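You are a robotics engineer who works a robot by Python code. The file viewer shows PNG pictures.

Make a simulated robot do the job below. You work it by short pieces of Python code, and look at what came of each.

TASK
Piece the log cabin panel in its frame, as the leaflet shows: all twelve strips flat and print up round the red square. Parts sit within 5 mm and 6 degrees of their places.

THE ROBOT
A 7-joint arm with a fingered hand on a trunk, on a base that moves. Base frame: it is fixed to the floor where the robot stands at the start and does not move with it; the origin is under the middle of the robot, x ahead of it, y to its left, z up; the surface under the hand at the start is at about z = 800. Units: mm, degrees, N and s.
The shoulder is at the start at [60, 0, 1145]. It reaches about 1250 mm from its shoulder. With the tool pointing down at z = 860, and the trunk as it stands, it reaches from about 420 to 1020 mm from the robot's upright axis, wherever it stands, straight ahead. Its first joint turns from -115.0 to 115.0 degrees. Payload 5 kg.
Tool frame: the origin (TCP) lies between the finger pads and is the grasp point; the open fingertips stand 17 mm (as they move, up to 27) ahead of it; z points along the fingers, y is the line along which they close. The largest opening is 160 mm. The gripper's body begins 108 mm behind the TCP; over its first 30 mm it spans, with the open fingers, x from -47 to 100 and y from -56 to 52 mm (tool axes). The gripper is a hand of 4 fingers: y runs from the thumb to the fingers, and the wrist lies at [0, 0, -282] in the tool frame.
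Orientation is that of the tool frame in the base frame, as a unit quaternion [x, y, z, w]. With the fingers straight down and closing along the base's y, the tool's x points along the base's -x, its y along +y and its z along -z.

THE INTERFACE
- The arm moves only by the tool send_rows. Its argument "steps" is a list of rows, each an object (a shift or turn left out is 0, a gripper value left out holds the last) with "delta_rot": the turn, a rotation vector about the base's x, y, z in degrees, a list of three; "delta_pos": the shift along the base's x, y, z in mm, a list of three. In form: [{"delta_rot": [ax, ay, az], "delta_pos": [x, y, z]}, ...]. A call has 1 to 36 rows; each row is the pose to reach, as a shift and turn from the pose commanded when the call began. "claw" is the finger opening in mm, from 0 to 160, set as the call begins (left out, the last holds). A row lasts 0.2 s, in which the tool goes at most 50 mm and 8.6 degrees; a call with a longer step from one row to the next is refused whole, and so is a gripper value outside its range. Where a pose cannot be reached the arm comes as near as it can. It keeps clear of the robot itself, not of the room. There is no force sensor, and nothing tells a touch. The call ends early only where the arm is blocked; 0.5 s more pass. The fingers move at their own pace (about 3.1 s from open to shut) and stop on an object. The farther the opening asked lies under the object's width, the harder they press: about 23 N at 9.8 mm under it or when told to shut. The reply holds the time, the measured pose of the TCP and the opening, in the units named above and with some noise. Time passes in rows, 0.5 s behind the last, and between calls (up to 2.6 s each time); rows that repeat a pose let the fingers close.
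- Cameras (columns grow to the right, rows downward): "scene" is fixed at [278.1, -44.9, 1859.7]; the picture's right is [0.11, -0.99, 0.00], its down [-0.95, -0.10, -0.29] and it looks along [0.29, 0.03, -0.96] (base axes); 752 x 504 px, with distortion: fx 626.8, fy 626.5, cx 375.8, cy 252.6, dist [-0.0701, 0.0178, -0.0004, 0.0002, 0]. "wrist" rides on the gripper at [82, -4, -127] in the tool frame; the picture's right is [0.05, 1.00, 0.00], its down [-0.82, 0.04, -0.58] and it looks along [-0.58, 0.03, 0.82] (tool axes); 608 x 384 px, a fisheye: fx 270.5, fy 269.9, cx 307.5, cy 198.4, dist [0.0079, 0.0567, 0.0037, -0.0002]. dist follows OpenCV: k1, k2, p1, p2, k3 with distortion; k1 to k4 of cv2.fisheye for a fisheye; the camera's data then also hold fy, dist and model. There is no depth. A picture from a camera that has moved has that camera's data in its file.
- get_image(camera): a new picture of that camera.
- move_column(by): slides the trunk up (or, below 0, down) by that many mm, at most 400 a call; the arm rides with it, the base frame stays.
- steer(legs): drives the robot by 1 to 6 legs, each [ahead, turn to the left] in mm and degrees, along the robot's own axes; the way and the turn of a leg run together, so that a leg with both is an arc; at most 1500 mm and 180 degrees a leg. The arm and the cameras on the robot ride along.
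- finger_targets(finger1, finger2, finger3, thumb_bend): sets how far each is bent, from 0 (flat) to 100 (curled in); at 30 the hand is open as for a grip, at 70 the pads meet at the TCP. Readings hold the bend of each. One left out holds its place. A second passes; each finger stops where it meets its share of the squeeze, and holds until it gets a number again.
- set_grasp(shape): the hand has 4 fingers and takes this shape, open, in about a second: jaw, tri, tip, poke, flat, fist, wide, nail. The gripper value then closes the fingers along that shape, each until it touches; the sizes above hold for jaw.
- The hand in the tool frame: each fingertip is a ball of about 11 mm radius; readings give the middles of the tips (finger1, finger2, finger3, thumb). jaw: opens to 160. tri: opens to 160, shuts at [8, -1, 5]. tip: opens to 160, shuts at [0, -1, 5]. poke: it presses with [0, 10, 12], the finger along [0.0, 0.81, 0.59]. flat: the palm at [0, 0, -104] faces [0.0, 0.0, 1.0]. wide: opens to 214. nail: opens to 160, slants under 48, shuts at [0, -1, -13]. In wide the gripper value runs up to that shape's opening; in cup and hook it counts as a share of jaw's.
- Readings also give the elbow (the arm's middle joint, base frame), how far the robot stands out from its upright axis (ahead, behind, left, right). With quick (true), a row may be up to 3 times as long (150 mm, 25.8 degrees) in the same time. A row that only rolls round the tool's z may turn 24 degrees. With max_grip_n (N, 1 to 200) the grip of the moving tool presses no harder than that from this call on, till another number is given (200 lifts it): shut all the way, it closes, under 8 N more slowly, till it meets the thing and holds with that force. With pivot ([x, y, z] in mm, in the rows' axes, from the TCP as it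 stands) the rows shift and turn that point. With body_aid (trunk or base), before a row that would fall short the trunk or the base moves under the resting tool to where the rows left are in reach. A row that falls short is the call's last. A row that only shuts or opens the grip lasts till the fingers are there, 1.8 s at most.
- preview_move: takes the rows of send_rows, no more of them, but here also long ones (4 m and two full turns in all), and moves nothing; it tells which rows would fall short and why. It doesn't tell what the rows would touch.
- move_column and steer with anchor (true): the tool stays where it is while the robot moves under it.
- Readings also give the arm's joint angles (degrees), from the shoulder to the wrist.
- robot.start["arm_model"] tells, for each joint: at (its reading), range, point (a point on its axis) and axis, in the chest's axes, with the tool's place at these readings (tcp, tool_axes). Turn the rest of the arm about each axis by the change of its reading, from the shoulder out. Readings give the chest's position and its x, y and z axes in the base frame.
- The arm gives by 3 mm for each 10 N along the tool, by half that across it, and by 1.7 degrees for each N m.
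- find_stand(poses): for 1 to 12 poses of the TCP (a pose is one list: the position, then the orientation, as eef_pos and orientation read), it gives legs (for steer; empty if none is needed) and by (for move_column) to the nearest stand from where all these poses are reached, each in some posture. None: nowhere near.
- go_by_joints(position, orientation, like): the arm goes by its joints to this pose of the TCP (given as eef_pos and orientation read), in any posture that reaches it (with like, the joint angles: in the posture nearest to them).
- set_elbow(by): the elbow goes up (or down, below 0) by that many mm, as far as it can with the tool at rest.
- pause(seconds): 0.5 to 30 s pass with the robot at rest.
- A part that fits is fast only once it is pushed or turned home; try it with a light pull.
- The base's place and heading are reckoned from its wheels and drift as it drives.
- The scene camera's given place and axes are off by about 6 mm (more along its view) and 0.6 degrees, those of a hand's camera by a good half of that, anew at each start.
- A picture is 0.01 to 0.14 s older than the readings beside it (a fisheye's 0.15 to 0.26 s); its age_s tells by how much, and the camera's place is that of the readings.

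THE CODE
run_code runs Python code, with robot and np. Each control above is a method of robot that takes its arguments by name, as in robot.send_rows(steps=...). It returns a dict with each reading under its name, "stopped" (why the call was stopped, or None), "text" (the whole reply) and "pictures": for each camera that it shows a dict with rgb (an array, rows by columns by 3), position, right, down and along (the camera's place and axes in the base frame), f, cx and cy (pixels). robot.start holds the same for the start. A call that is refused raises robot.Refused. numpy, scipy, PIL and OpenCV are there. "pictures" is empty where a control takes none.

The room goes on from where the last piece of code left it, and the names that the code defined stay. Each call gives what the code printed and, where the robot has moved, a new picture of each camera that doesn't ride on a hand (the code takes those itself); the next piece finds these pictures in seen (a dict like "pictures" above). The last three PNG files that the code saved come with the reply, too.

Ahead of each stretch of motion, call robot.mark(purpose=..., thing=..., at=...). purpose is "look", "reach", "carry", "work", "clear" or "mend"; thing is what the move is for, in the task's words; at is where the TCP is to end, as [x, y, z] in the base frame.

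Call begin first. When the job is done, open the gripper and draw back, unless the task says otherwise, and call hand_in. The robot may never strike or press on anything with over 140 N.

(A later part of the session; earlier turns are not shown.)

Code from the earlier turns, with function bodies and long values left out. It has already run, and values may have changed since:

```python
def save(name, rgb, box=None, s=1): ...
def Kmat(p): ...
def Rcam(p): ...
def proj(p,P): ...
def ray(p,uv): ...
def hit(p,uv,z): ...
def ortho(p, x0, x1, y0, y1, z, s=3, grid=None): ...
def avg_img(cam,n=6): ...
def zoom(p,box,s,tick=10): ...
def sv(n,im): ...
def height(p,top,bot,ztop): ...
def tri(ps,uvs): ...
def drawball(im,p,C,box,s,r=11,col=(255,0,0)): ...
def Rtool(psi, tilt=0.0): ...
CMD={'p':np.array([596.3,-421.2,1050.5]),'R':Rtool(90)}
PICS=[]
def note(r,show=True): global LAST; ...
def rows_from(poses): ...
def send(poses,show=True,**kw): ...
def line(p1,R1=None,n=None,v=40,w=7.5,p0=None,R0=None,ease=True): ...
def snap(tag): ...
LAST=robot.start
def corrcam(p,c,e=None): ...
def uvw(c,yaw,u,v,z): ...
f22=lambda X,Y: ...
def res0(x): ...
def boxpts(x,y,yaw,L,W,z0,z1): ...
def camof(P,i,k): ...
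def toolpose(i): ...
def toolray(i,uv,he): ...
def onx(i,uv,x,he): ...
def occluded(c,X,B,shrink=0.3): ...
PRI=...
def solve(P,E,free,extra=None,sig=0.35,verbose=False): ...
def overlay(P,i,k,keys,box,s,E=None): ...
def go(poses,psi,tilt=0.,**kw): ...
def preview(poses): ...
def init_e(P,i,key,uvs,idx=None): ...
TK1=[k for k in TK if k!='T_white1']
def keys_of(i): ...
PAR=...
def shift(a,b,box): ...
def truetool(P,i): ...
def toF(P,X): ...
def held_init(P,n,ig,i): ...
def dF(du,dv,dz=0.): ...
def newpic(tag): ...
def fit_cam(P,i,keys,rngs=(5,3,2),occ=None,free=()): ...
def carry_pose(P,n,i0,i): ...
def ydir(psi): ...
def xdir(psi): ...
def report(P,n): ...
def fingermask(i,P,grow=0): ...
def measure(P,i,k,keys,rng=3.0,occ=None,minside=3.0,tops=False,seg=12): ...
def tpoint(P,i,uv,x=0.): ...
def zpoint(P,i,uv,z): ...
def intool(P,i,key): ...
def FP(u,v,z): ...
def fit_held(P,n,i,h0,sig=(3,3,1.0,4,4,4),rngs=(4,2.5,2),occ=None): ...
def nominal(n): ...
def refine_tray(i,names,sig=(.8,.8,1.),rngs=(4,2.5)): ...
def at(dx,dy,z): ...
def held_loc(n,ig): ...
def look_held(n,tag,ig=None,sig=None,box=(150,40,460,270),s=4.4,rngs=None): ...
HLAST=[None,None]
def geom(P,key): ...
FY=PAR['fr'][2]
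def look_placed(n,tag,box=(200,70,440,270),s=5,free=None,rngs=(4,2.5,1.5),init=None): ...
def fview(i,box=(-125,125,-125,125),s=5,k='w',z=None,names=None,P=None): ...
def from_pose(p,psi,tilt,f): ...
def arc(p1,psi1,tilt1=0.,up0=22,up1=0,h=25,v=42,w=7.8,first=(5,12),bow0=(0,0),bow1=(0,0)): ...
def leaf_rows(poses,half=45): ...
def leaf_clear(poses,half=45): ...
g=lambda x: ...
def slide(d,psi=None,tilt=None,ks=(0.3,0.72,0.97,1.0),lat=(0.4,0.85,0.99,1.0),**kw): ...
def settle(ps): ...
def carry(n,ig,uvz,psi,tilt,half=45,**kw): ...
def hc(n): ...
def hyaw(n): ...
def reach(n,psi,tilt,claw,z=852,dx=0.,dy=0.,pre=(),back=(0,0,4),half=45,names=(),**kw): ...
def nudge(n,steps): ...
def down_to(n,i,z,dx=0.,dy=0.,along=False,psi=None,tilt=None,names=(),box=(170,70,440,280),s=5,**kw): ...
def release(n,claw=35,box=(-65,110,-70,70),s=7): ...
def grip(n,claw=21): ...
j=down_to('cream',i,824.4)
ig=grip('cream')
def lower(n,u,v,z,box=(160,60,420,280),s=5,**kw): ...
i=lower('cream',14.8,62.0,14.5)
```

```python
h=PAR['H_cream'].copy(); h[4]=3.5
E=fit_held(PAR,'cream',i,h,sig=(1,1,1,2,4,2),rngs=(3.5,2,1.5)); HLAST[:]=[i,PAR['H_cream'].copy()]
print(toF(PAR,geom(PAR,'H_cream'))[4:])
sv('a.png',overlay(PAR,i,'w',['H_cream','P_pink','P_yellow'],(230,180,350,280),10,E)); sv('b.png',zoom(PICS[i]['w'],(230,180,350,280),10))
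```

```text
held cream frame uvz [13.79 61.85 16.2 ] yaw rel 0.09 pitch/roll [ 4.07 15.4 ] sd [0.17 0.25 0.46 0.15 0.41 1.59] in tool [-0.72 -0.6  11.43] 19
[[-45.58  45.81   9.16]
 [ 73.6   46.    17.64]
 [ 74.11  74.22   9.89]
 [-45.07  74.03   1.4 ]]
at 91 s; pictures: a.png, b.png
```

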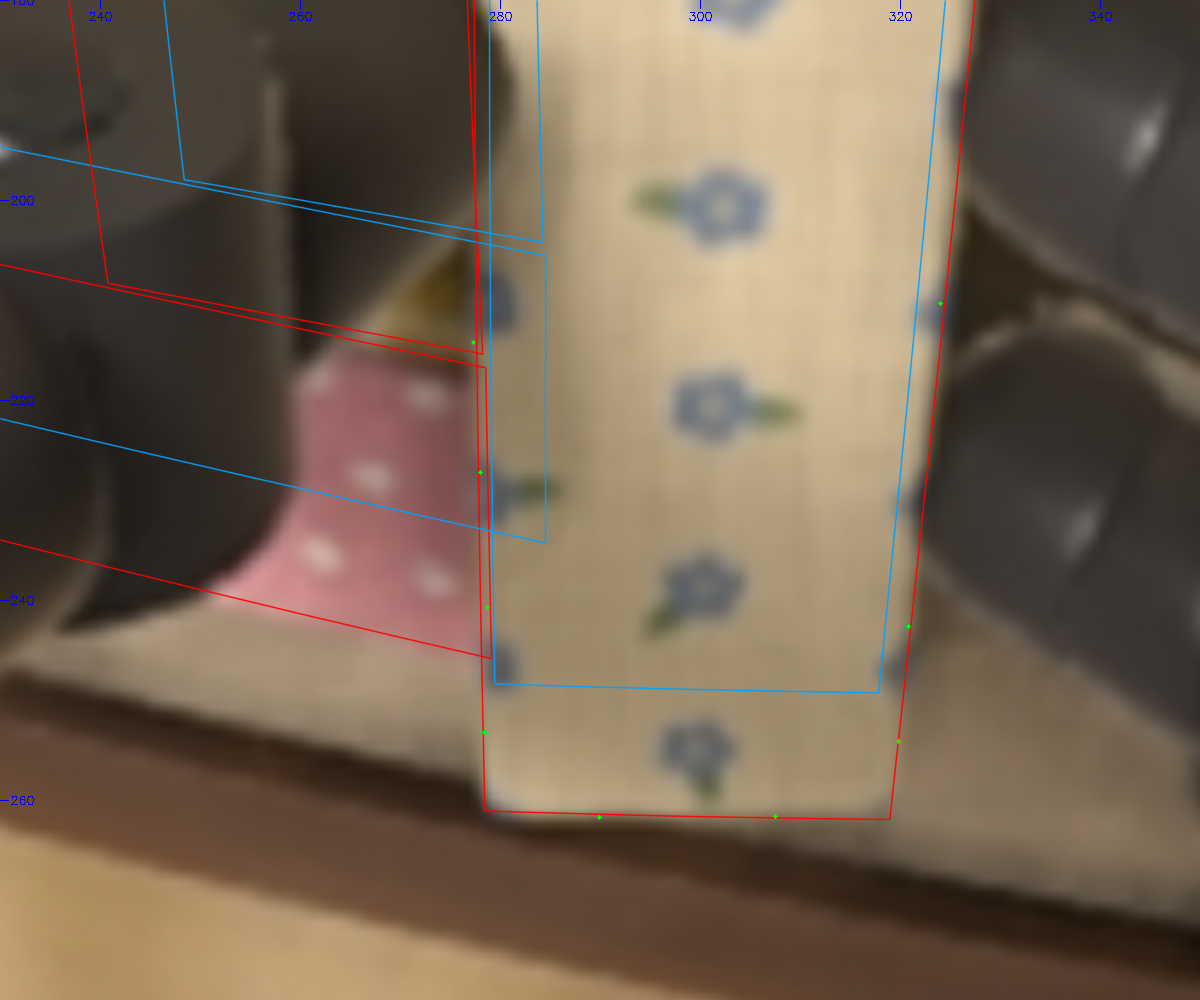

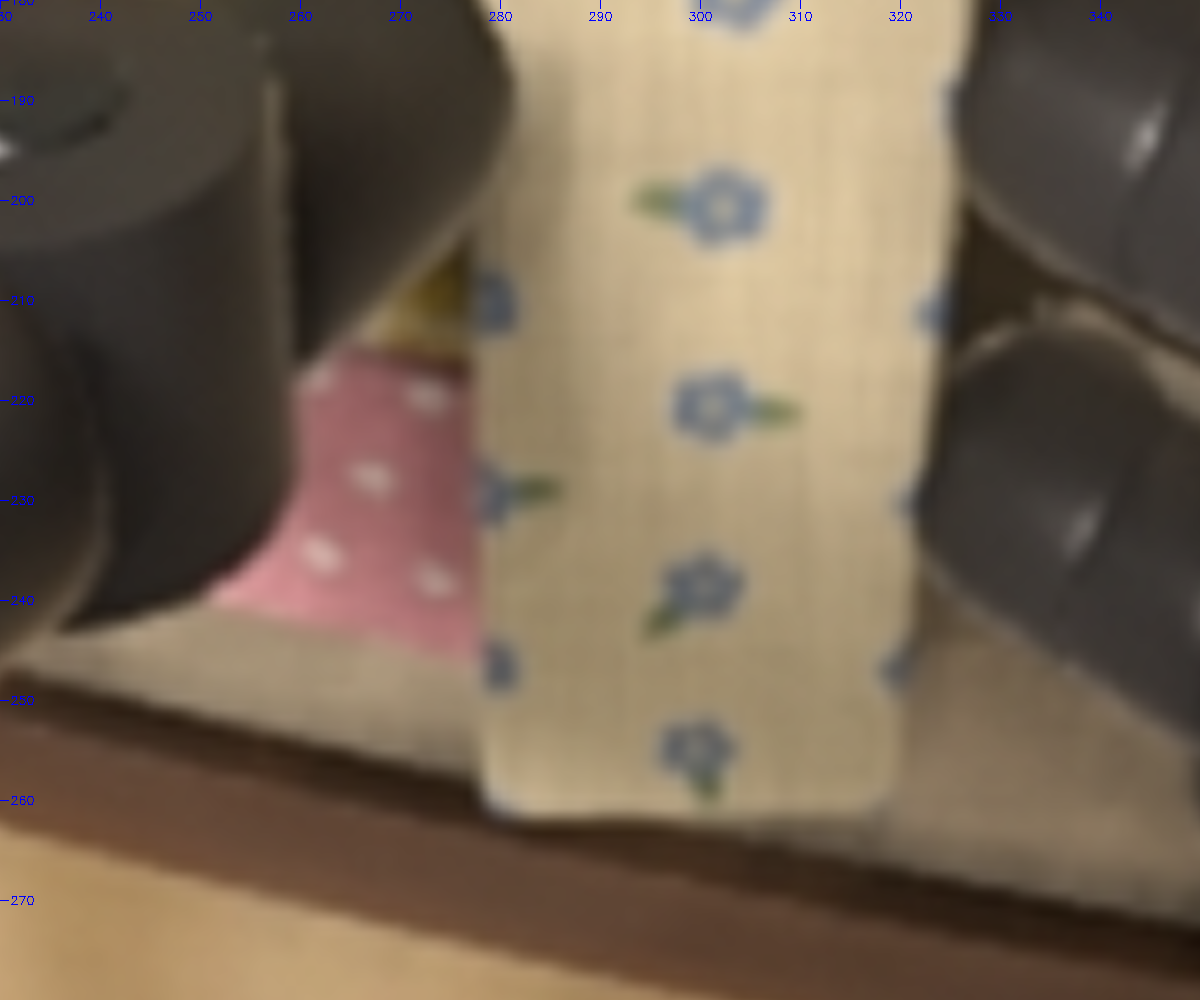

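```python
go([(CMD['p']+dF(1.2,1.2,1.2),CMD['R'])],CMD['psi'],CMD['tilt'])
i=release('cream',box=(-65,110,-55,110))
```

```text
t 92.1 stop None pos [661.6, -283.6, 845.1] err [ 0.8 -0.4  0.3] rerr [-0.11 -0.12  0.15] w 26.4
  tips [[29.8, 22.7, 6.0], [-0.1, 22.7, 5.7], [-29.9, 23.8, 5.8], [0.8, -25.0, 2.7]] bend [64.0, 64.0, 64.0, 63.0] 
  j [30.1, 47.9, 11.6, 94.0, -20.3, 51.9, -18.4] elbow [408.0, -192.7, 1448.3] base [3.3, 0.8, 0.0] chest [-0.2, -0.6, 1144.6]
t 93.3 stop None pos [661.8, -283.6, 844.7] err [ 1.  -0.4 -0.1] rerr [-0.07 -0.04 -0.11] w 33.8
  tips [[29.6, 27.8, 6.9], [0.1, 26.5, 7.3], [-29.8, 28.2, 6.6], [0.1, -30.2, 3.7]] bend [61.0, 62.0, 61.0, 61.0] 
  j [30.1, 48.0, 11.5, 93.9, -20.2, 52.1, -18.3] elbow [409.8, -193.8, 1448.9] base [3.3, 0.8, 0.0] chest [-0.0, -0.7, 1144.6]
pic 44 e [ 0.03  0.02  0.01  0.22 -0.04  0.38] n 57 tool-cmd [0.53 0.75 0.57]
at 93 s; pictures: scene, c.png
```

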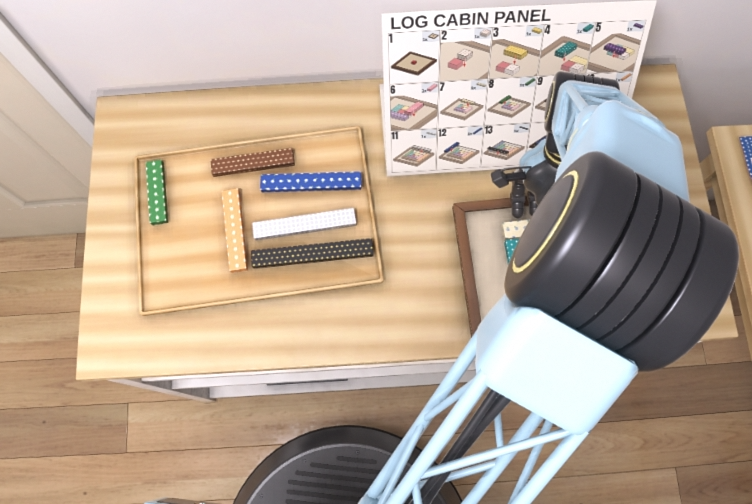

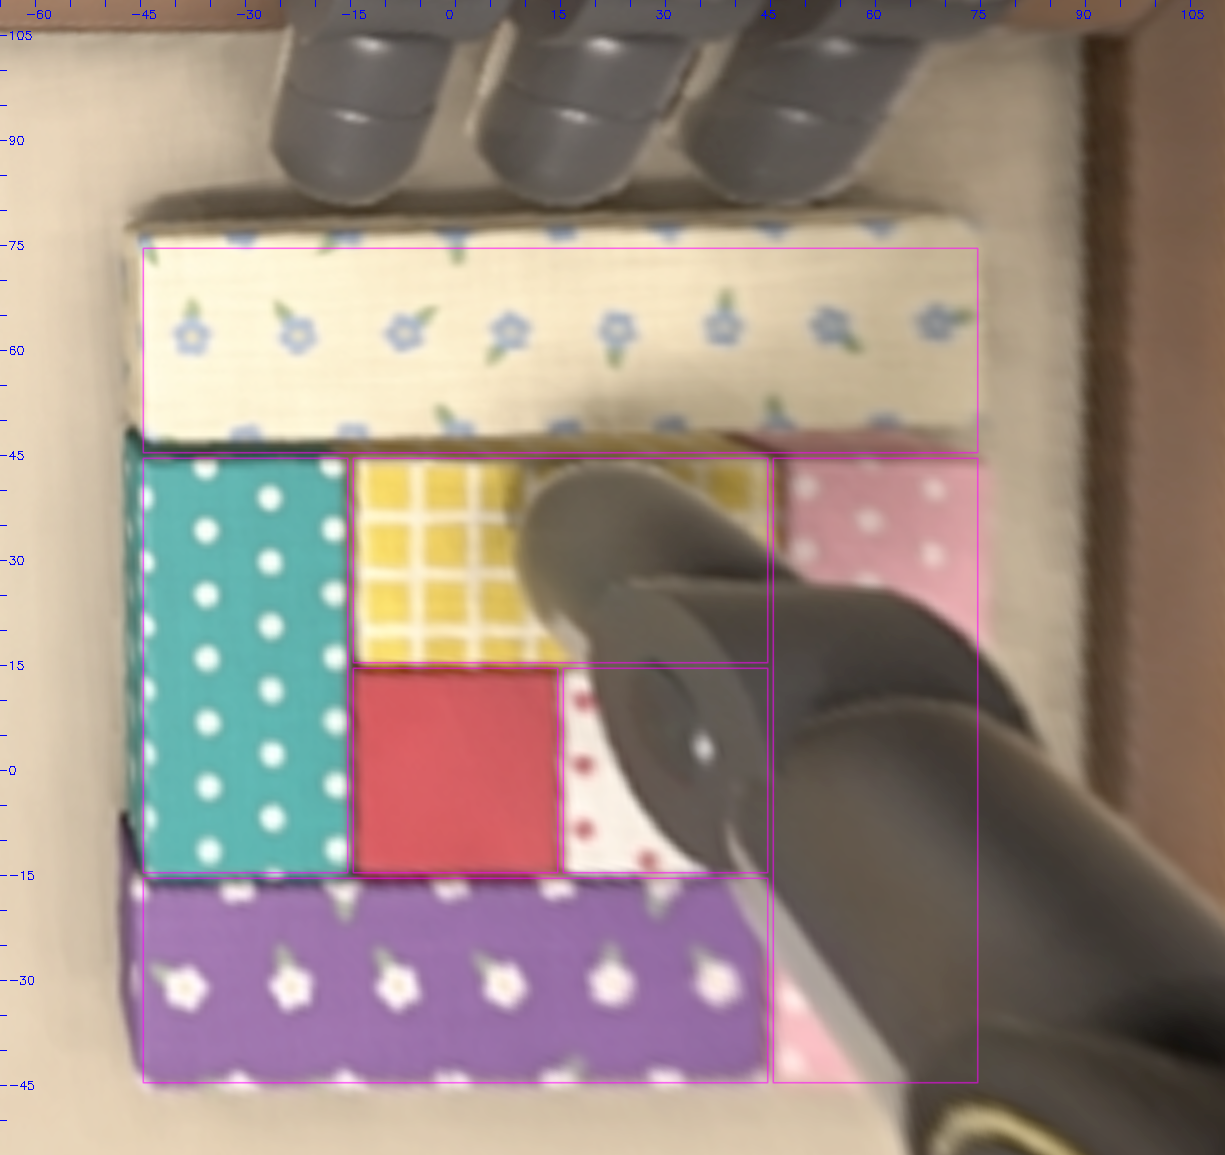

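```python
i=nudge('cream',[(-0.2,-3.3,0.8),(-0.3,-5.1,0.8),(-0.3,-5.2,0.8)])
sv('a.png',fview(i,(-65,110,-55,110),7))
```

```text
t 94.0 stop None pos [656.3, -282.9, 846.6] err [0.6 1.  1. ] rerr [-0.07 -0.04 -0.11] w 34.3
  tips [[29.6, 27.8, 6.9], [0.9, 28.2, 7.6], [-29.8, 28.2, 6.6], [0.1, -30.2, 3.7]] bend [61.0, 61.0, 61.0, 61.0] 
  j [30.3, 47.5, 11.5, 94.8, -20.3, 51.6, -18.4] elbow [404.9, -192.0, 1452.6] base [3.3, 0.8, 0.0] chest [-0.0, -0.7, 1144.6]
pic 45 e [0.02 0.03 0.08 0.9  0.37 1.07] n 56 tool-cmd [1.02 0.7  0.73]
at 94 s; pictures: scene, a.png
```

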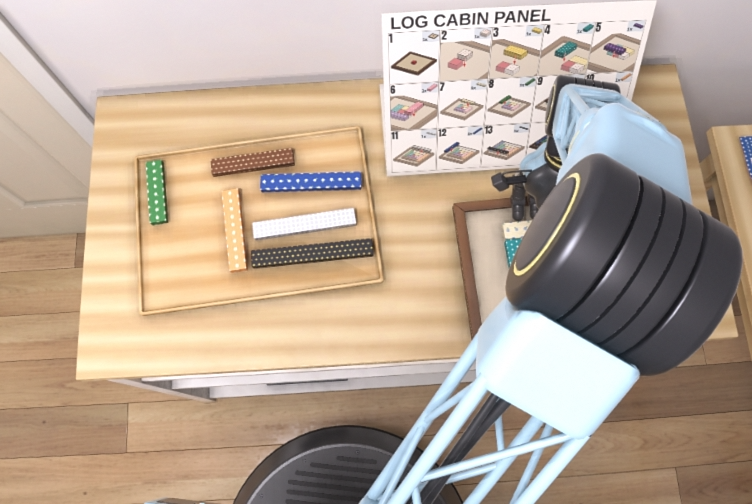

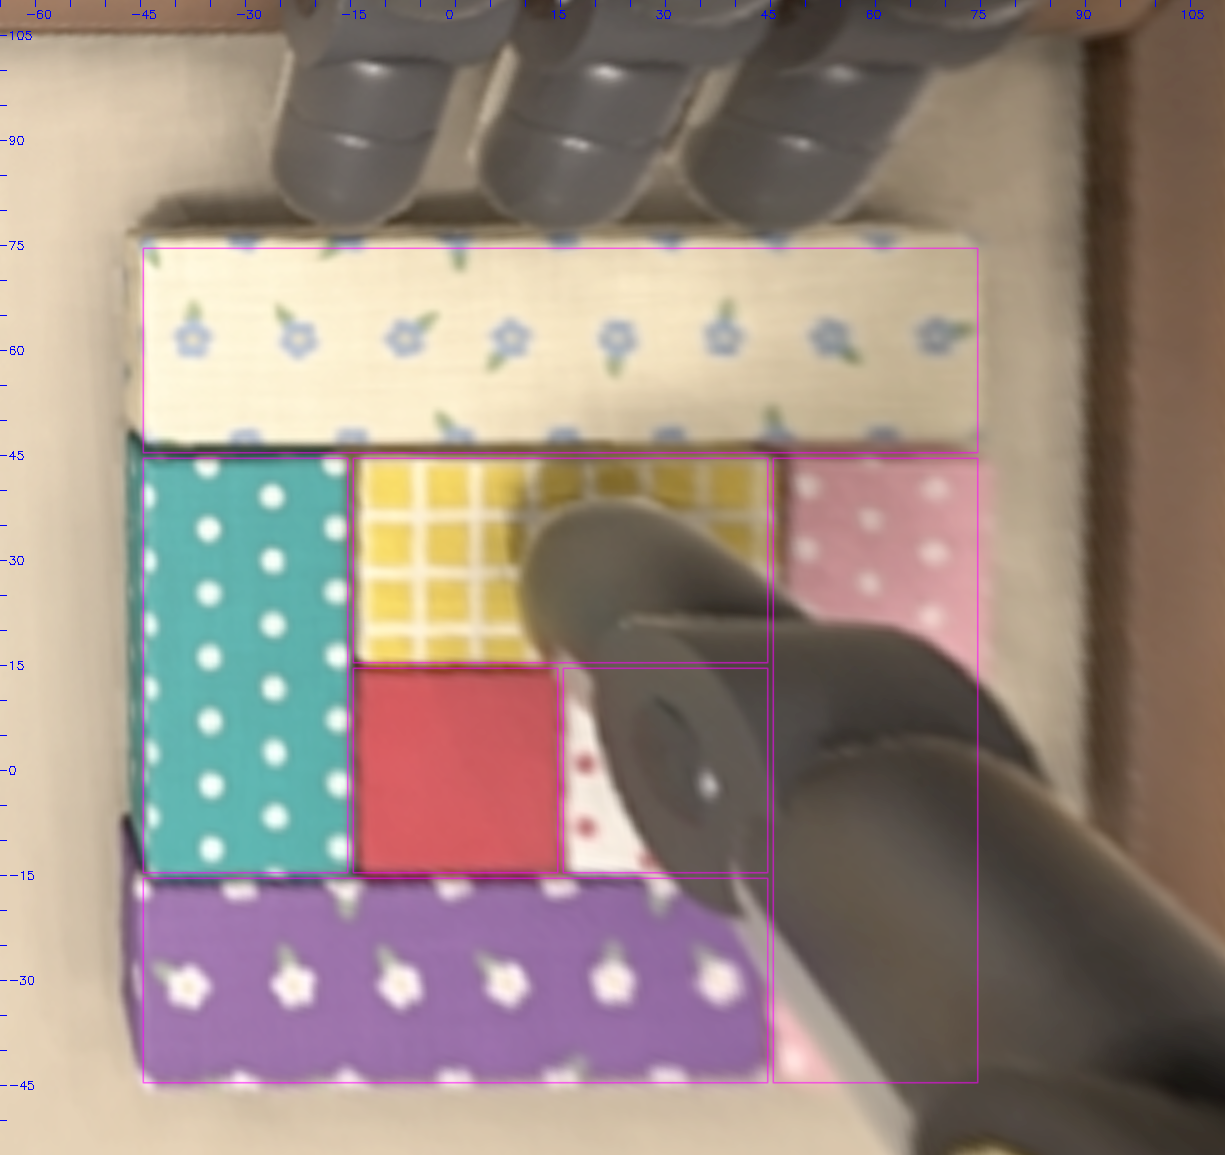

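```python
i=nudge('cream',[(0,-1.8,0.3),(0,-1.9,0.3)])
sv('a.png',fview(i,(-65,110,-55,110),7))
```

```text
t 94.5 stop None pos [654.3, -284.0, 845.9] err [0.5 0.3 0. ] rerr [-0.07 -0.04 -0.11] w 34.4
  tips [[29.6, 27.8, 6.9], [0.9, 28.2, 7.6], [-29.8, 28.2, 6.6], [0.1, -30.2, 3.7]] bend [61.0, 61.0, 61.0, 61.0] 
  j [30.4, 47.4, 11.4, 95.1, -20.3, 51.5, -18.4] elbow [407.1, -195.8, 1452.1] base [3.3, 0.8, 0.0] chest [-0.0, -0.7, 1144.6]
pic 46 e [-0.11  0.24 -0.04  1.69  0.44  0.27] n 55 tool-cmd [0.79 1.97 0.83]
at 95 s; pictures: scene, a.png
```

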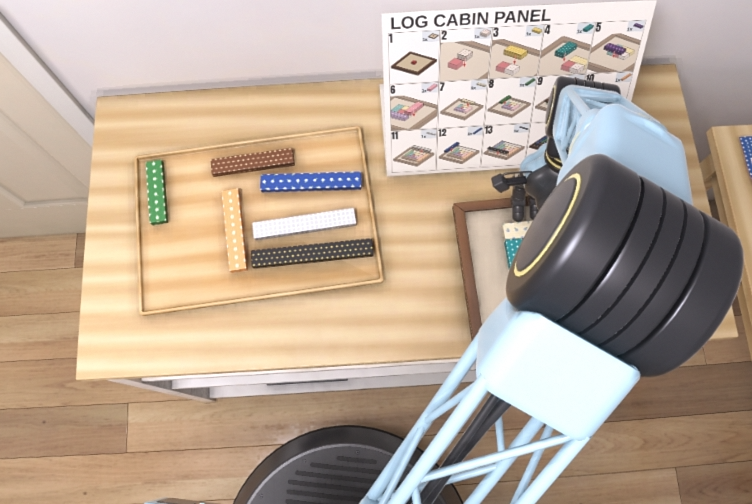

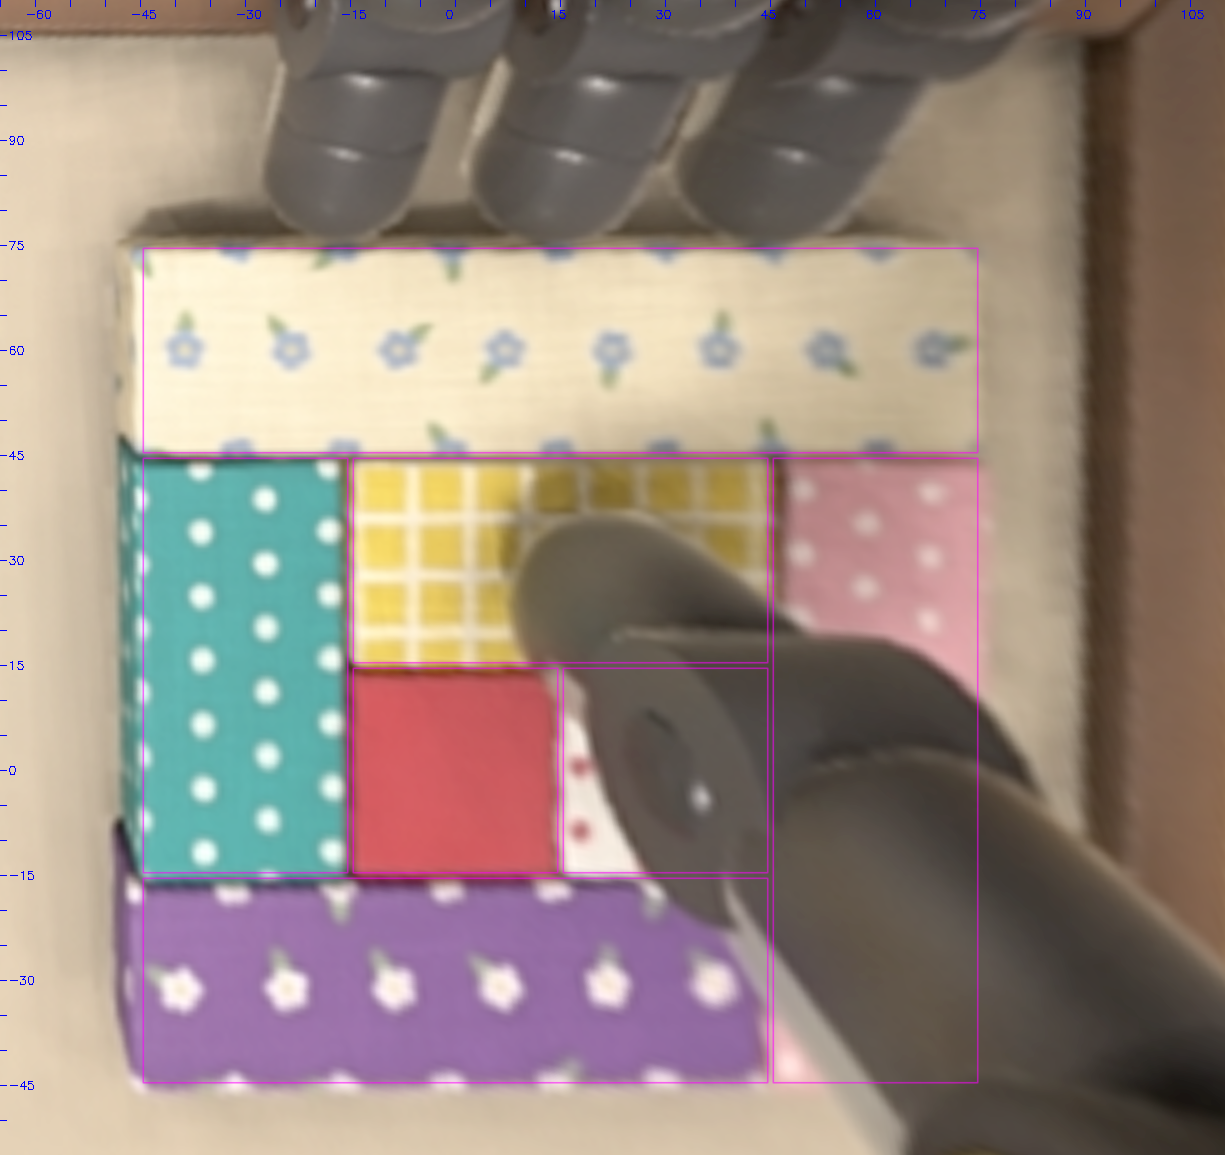

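```python
PAR['P_cream']=np.r_[FP(14.7,60,0)[:2],FY+90.1]; PAR['P_pink']=np.r_[FP(60.3,-0.2,0)[:2],FY-1.8]
i=reach('green',PAR['T_green'][2]+90,-3,None,back=dF(0,2,4),bow0=(-30,40))
t,R=truetool(PAR,i)
```

```text
leaf 54 rows 21
t 99.2 stop None pos [661.7, 394.5, 851.7] err [-0.3 -0.  -0.3] rerr [-0.01  0.17  0.15] w 34.4
  tips [[29.6, 27.8, 6.9], [0.9, 28.2, 7.6], [-29.8, 28.2, 6.6], [0.1, -30.2, 3.7]] bend [61.0, 61.0, 61.0, 61.0] 
  j [-6.4, 52.7, 37.9, 94.4, -38.4, 45.7, -45.2] elbow [473.1, 74.3, 1422.0] base [3.3, 0.8, 0.0] chest [0.6, 0.2, 1144.6]
pic 47 e [-0.01 -0.03  0.11  0.09  1.83  0.64] n 116 tool-cmd [-0.43  2.27  0.99]
pic 47 e [-0.03  0.1   0.09  0.67  0.58 -1.04] n 113 tool-cmd [ 0.42  1.1  -0.51]
T_green [661.8  395.14  15.39] [662.22 393.69  15.65] in tool [-59.08  11.35  60.41  11.05  60.33 -18.18 -59.15 -17.88]
at 99 s; pictures: scene, c.png
```

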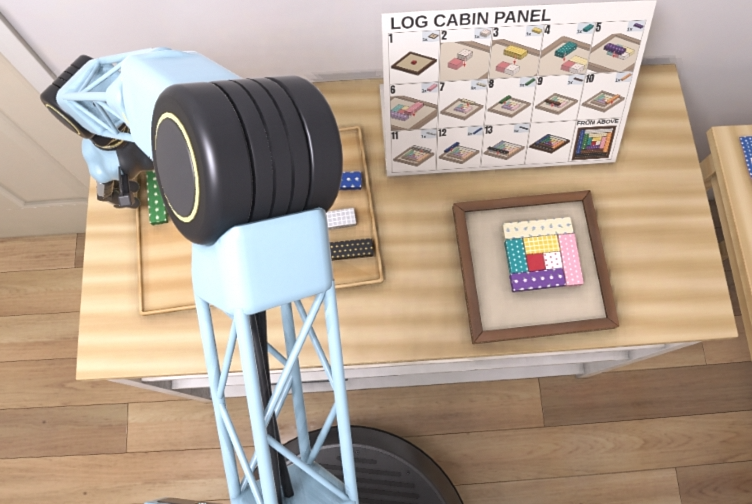

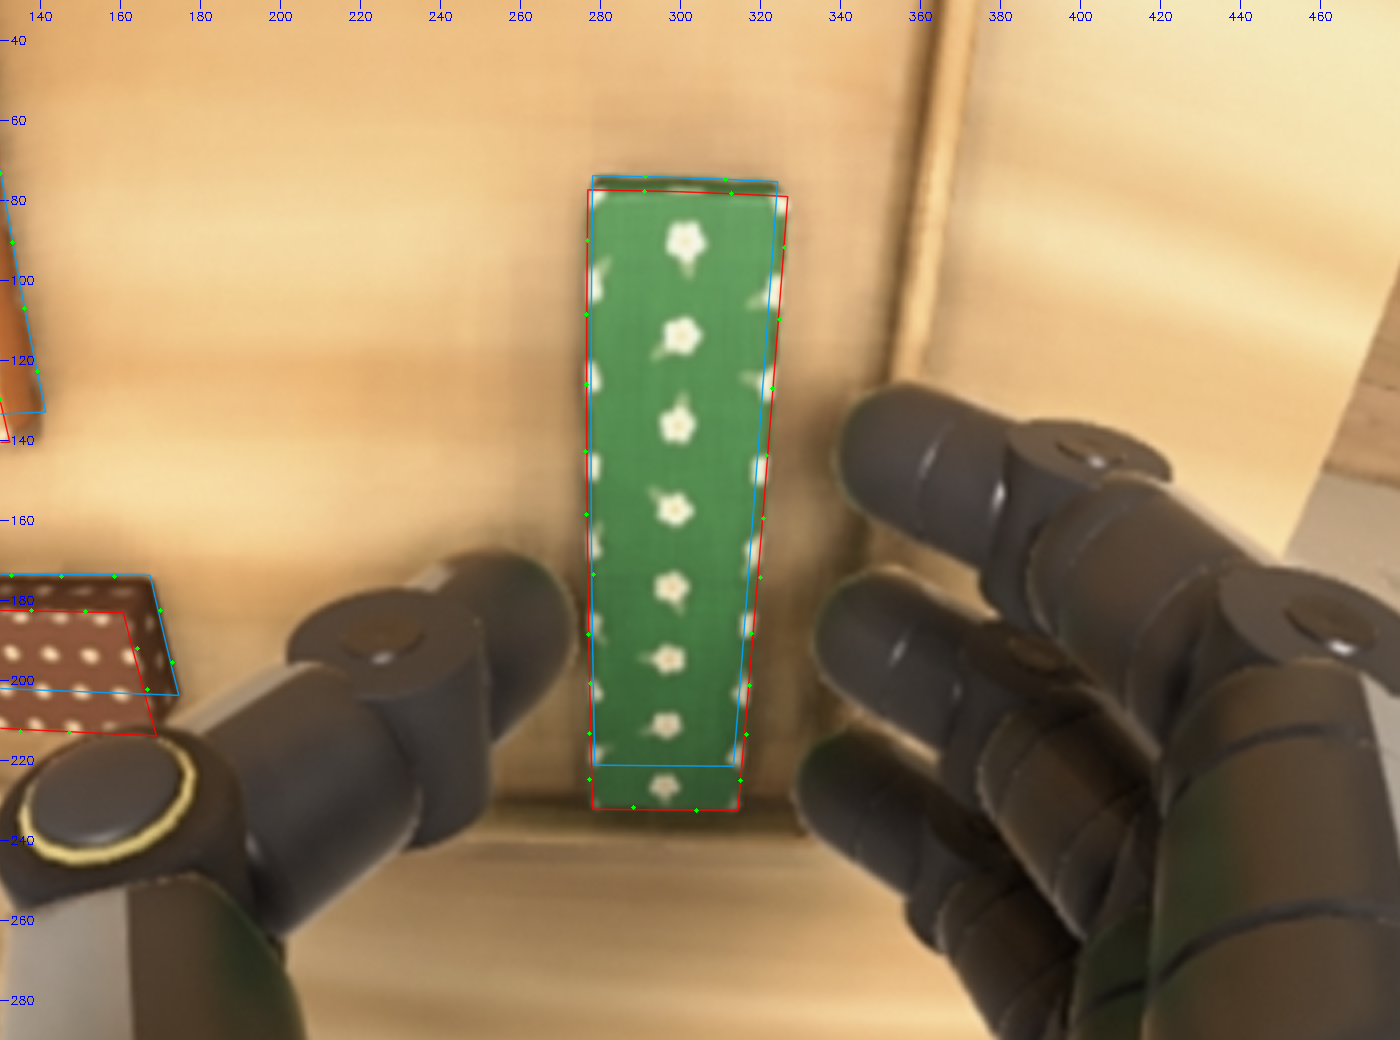

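```python
j=down_to('green',i,825.0,dy=-1.2,tilt=-1)
assert truetool(PAR,j)[0][2]<828
ig=grip('green')
carry('green',ig,(-64,15,27),FY+90,13.5,h=22,bow1=(-20,0))
i=look_held('green','hover place green',ig)
```

```text
t 100.7 stop None pos [663.0, 391.8, 826.8] err [0.6 0.8 1.8] rerr [ 0.38  0.03 -0.3 ] w 34.4
  tips [[29.6, 27.8, 6.9], [-0.5, 27.4, 6.4], [-29.8, 27.1, 6.3], [0.1, -30.2, 3.7]] bend [61.0, 62.0, 62.0, 61.0] 
  j [-8.4, 54.3, 35.5, 94.0, -40.1, 44.7, -43.7] elbow [477.1, 85.7, 1410.2] base [3.3, 0.8, 0.0] chest [0.4, 0.2, 1144.6]
pic 48 e [-0.11  0.   -0.01  0.18  0.31 -1.88] n 103 tool-cmd [1.12 1.83 0.38]
pic 48 e [-0.12 -0.07  0.06  0.5   0.44 -1.75] n 103 tool-cmd [1.31 1.87 0.41]
T_green [662.22 393.69  15.65] [662.41 393.76  15.42] in tool [-58.71  15.8   60.77  15.64  60.73 -13.63 -58.75 -13.47]
true [663.7  392.87 825.41] top z in tool [5.51 5.57 4.93 4.86]
t 101.8 stop None pos [662.6, 393.1, 825.4] err [0.2 2.1 0.4] rerr [ 0.03  0.1  -0.18] w 27.6
  tips [[29.5, 22.8, 5.8], [0.2, 23.2, 5.5], [-30.5, 22.9, 5.9], [-0.5, -24.5, 3.3]] bend [64.0, 64.0, 64.0, 63.0] 
  j [-8.5, 54.4, 35.5, 93.9, -40.2, 44.8, -43.7] elbow [478.7, 89.1, 1405.4] base [3.3, 0.8, 0.0] chest [0.5, 0.3, 1144.6]
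pic 49 e [-0.15  0.05  0.15  0.51  0.64 -1.65] n 97 tool-cmd [ 1.29  1.95 -0.97]
gripped, in tool [-58.78  15.26   4.11  60.7   14.03   4.11  60.4  -15.24   3.52 -59.08 -14.     3.52]
loc [ 0.81 -0.13 10.75] dyaw 0.58 leaf 93 rows 20
t 106.0 stop None pos [594.0, -211.0, 855.6] err [-1.7  2.3 -0.3] rerr [-0.01  0.07  0.15] w 27.4
  tips [[29.5, 22.8, 5.8], [0.2, 23.2, 5.5], [-30.5, 22.9, 5.9], [-0.1, -25.7, 2.9]] bend [64.0, 64.0, 64.0, 63.0] 
  j [33.5, 36.1, 21.2, 122.0, -56.7, 29.3, -66.4] elbow [340.6, -168.1, 1525.9] base [3.3, 0.8, 0.0] chest [0.3, 0.2, 1144.9]
pic 50 e [-0.34  0.08 -0.23  0.25  0.97 -0.36] n 91 tool-cmd [-2.54  2.84  0.08]
held green frame uvz [-66.98  13.08  26.79] yaw rel 0.18 pitch/roll [  0.4  -16.14] sd [0.23 0.2  0.51 0.15 0.36 2.3 ] in tool [ 0.84 -0.64 10.12] 20
bottom corners uvz [-79.3   72.71  15.64 -78.93 -46.77  16.47 -50.81 -46.63  24.61 -51.18  72.85  23.78]
at 106 s; pictures: scene, c.png, a.png
```

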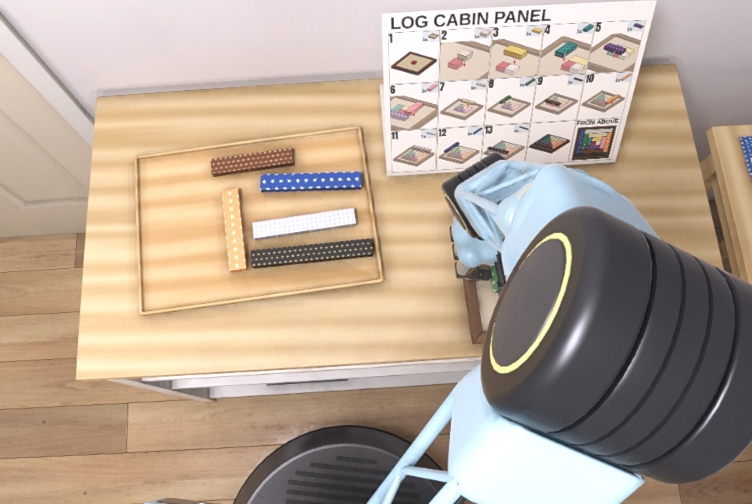

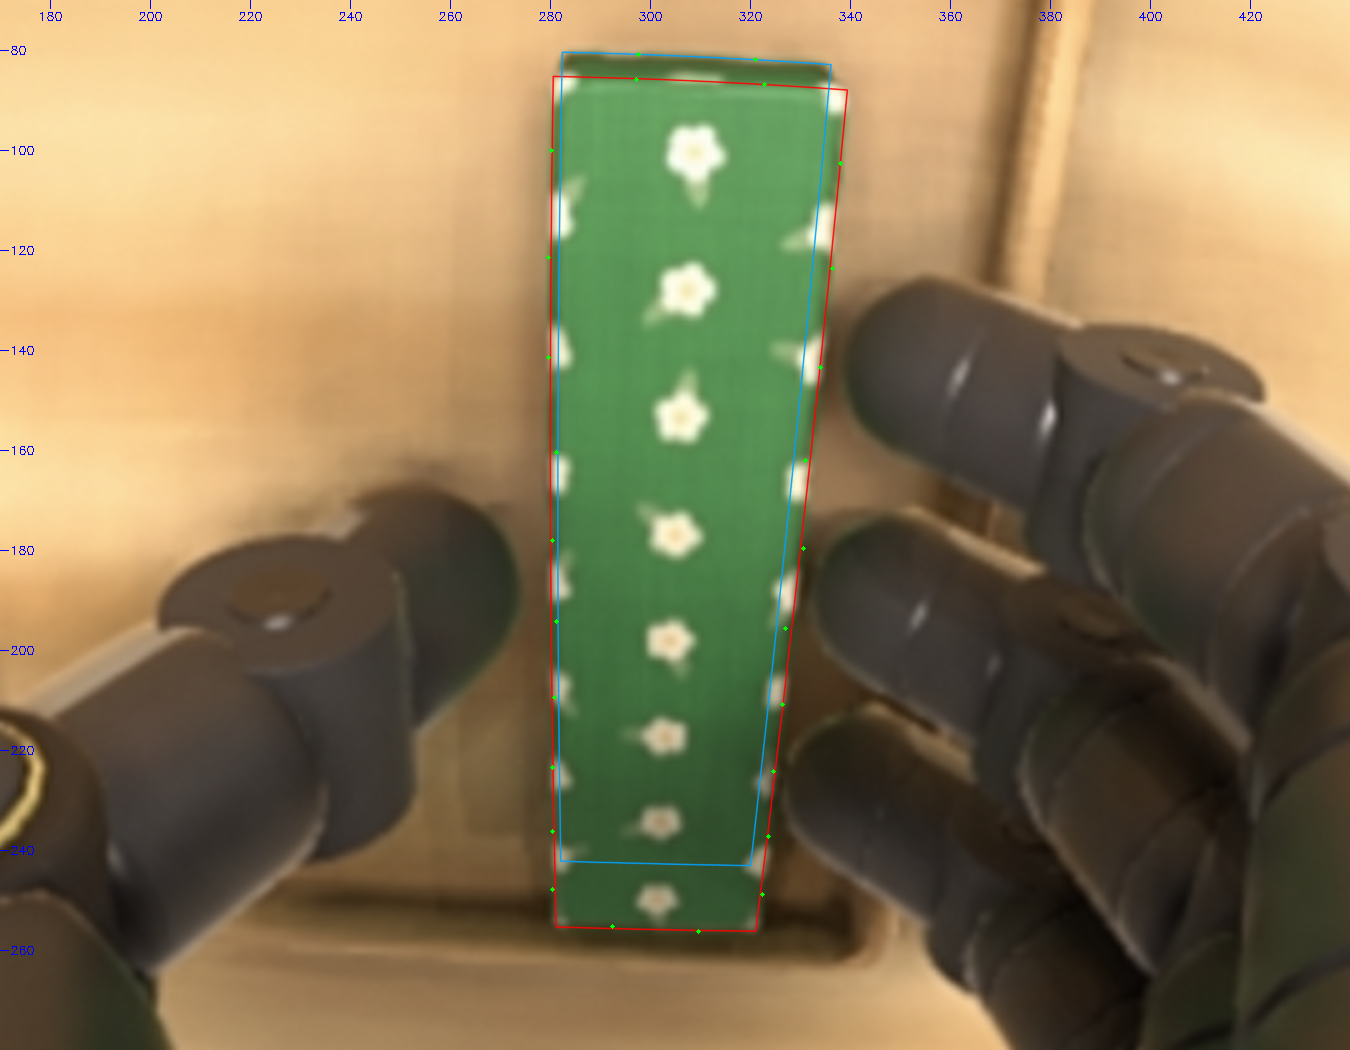

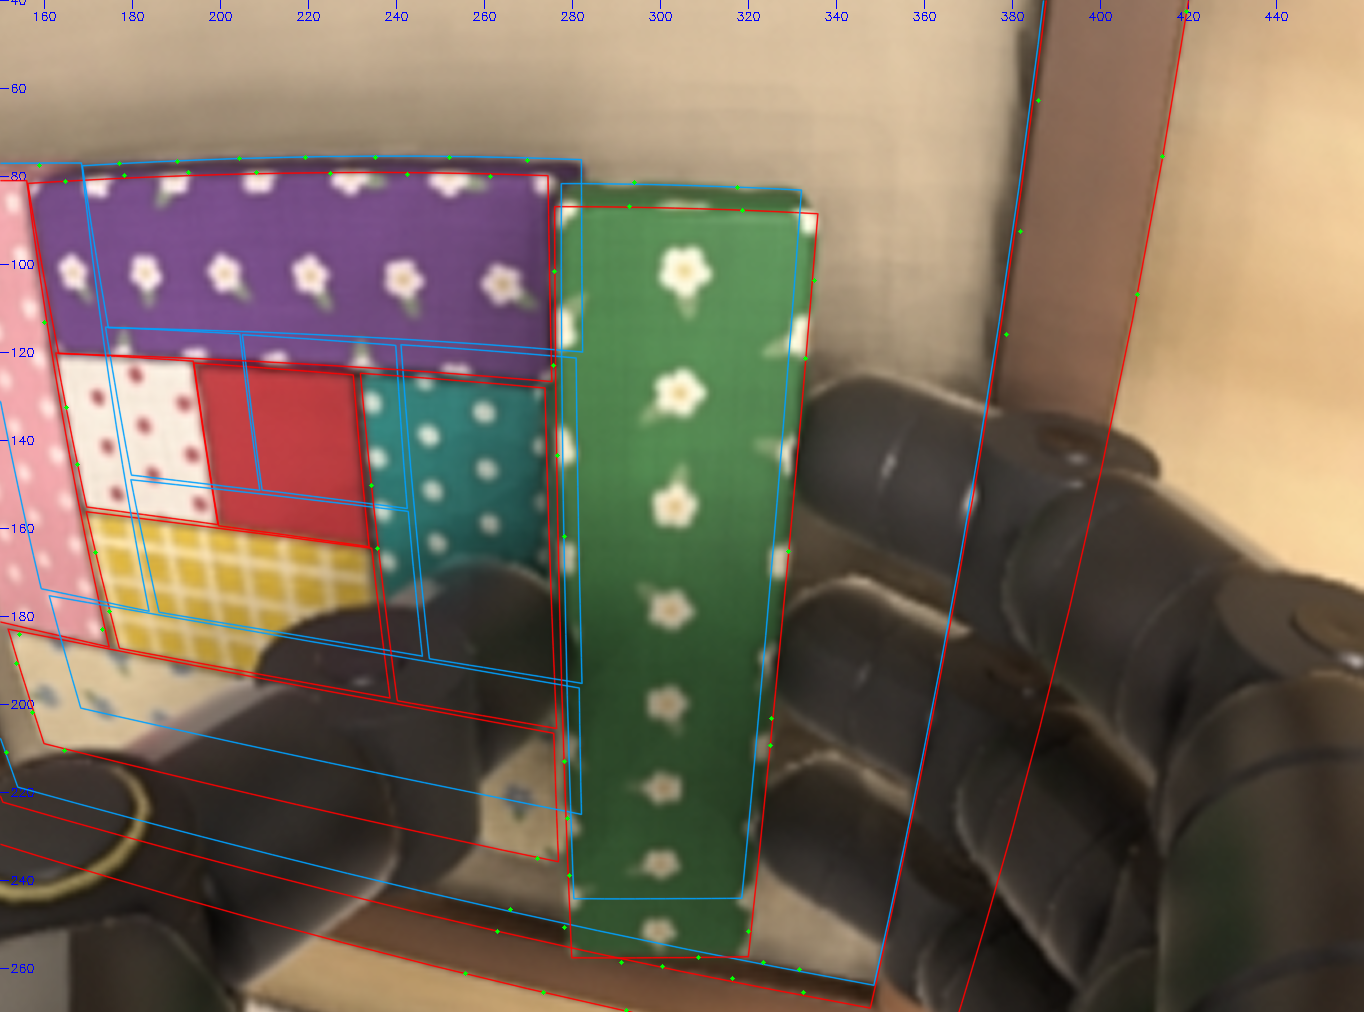

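```python
def lower(n,u,v,z,box=(160,60,420,280),s=5,lat=(0.45,0.85,0.99,1),**kw):
    c=hc(n); slide(dF(u-c[0],v-c[1],z-c[2]),psi=CMD['psi']-hyaw(n),lat=lat,**kw)
    return look_held(n,'low '+n,box=box,s=s,sig=(.7,.7,.7,1,2,1),rngs=(2.5,1.5))
i=lower('green',-63.2,14.7,15.6)
```

```text
t 107.0 stop None pos [597.7, -215.1, 847.3] err [-0.4  1.6  2.5] rerr [-0.35  0.02  0.21] w 27.3
  tips [[29.5, 22.8, 5.8], [0.2, 23.2, 5.5], [-30.5, 22.9, 5.9], [0.1, -25.7, 3.2]] bend [64.0, 64.0, 64.0, 63.0] 
  j [32.8, 37.0, 20.1, 121.4, -57.9, 28.8, -65.4] elbow [348.3, -168.6, 1519.3] base [3.3, 0.8, 0.0] chest [0.2, 0.2, 1145.0]
pic 51 e [-0.05 -0.02 -0.15 -0.99  0.27 -0.52] n 87 tool-cmd [-1.55  1.23  3.27]
held green frame uvz [-61.26  15.16  18.73] yaw rel -0.28 pitch/roll [  0.88 -16.88] sd [0.22 0.12 0.42 0.14 0.36 0.96] in tool [ 1.01 -0.7  10.23] 19
bottom corners uvz [-72.96  74.79   6.92 -73.54 -44.68   8.75 -45.53 -44.69  17.25 -44.95  74.78  15.42]
at 107 s; pictures: scene, a.png
```

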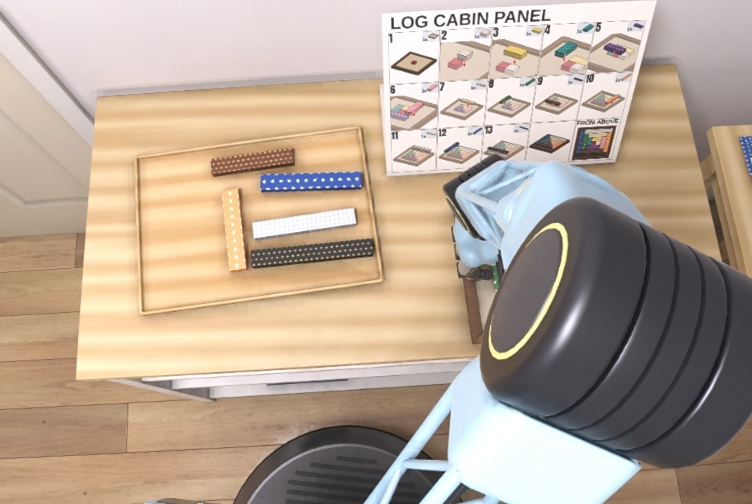

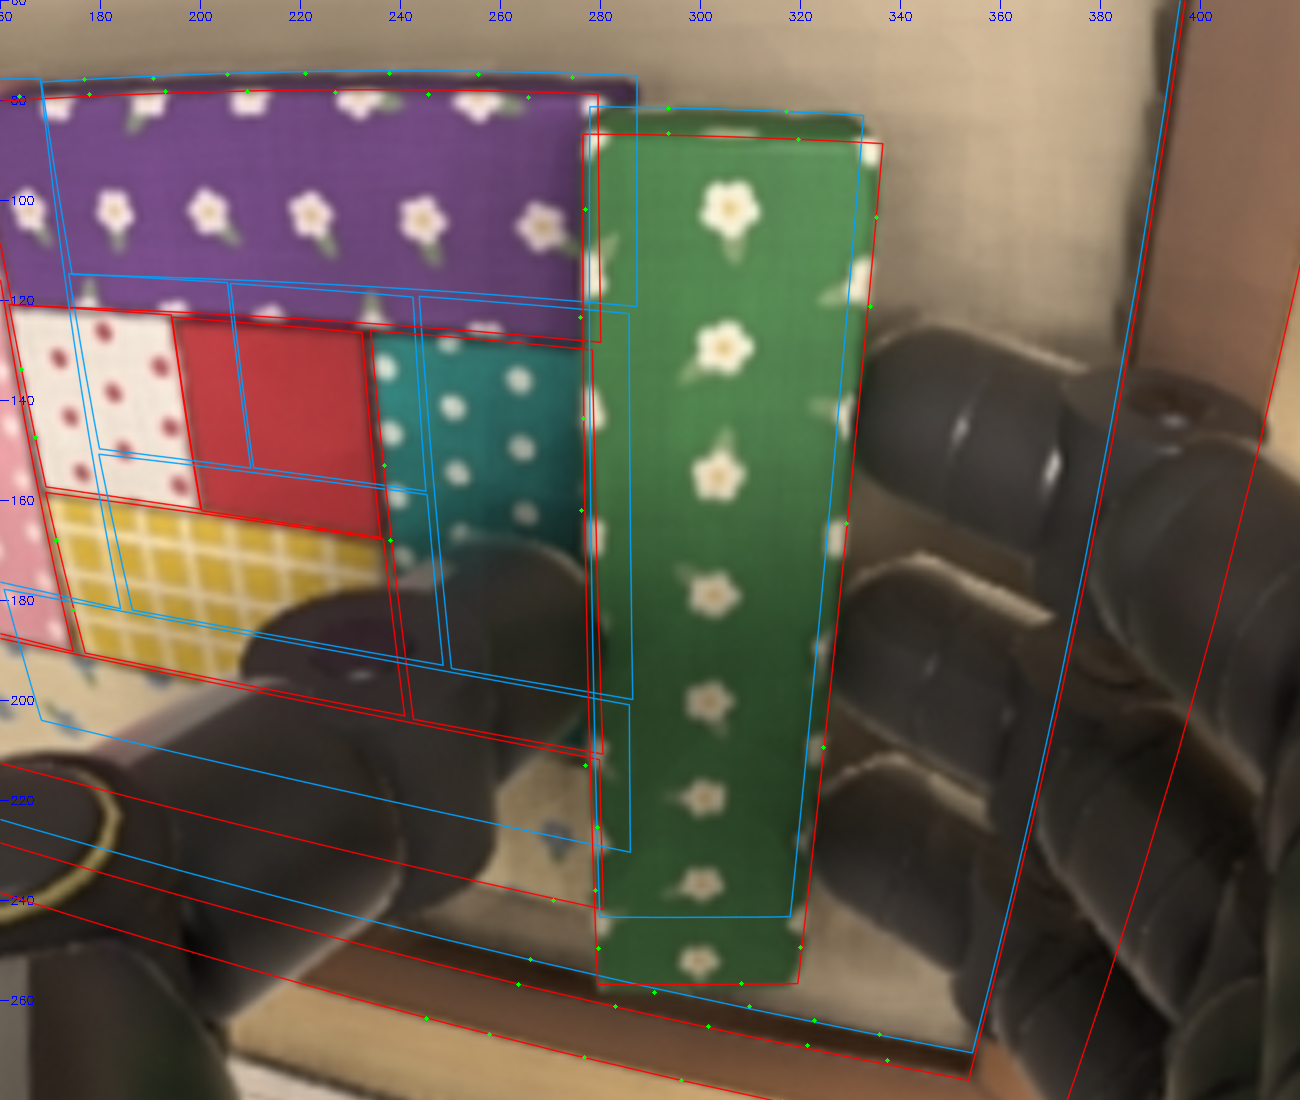

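```python
def trim(n,du,dv,dz,dpsi=0.,dtilt=0.,box=(160,60,420,280),s=5):
    p=CMD['p']+dF(du,dv,dz); psi=CMD['psi']+dpsi; tilt=CMD['tilt']+dtilt; R=Rtool(psi,tilt)
    go([(p-dF(du,dv,dz)*0.03,R),(p,R)],psi,tilt)
    return look_held(n,'trim '+n,box=box,s=s,sig=(.7,.7,.7,1,2,1),rngs=(2.5,1.5))
i=trim('green',-1.7,0,0,dpsi=0.25)
```

```text
t 107.5 stop None pos [597.8, -215.0, 847.1] err [0.1 0.  2.3] rerr [-0.35  0.02 -0.04] w 27.3
  tips [[29.5, 22.8, 5.8], [0.2, 23.2, 5.5], [-30.5, 22.9, 5.9], [0.1, -25.7, 3.2]] bend [64.0, 64.0, 64.0, 63.0] 
  j [32.5, 37.0, 20.0, 121.5, -58.1, 28.7, -65.1] elbow [348.7, -169.1, 1517.6] base [3.3, 0.8, 0.0] chest [0.3, 0.1, 1144.9]
pic 52 e [-0.02 -0.   -0.23 -0.67 -0.21 -1.13] n 88 tool-cmd [-1.51 -0.05  2.79]
held green frame uvz [-61.56  15.19  18.17] yaw rel -0.22 pitch/roll [  0.7 -17.5] sd [0.22 0.12 0.44 0.14 0.37 0.96] in tool [ 0.77 -0.78 10.34] 20
bottom corners uvz [-73.2   74.83   6.41 -73.66 -44.64   7.88 -45.74 -44.64  16.69 -45.28  74.83  15.22]
at 107 s; pictures: scene, a.png
```

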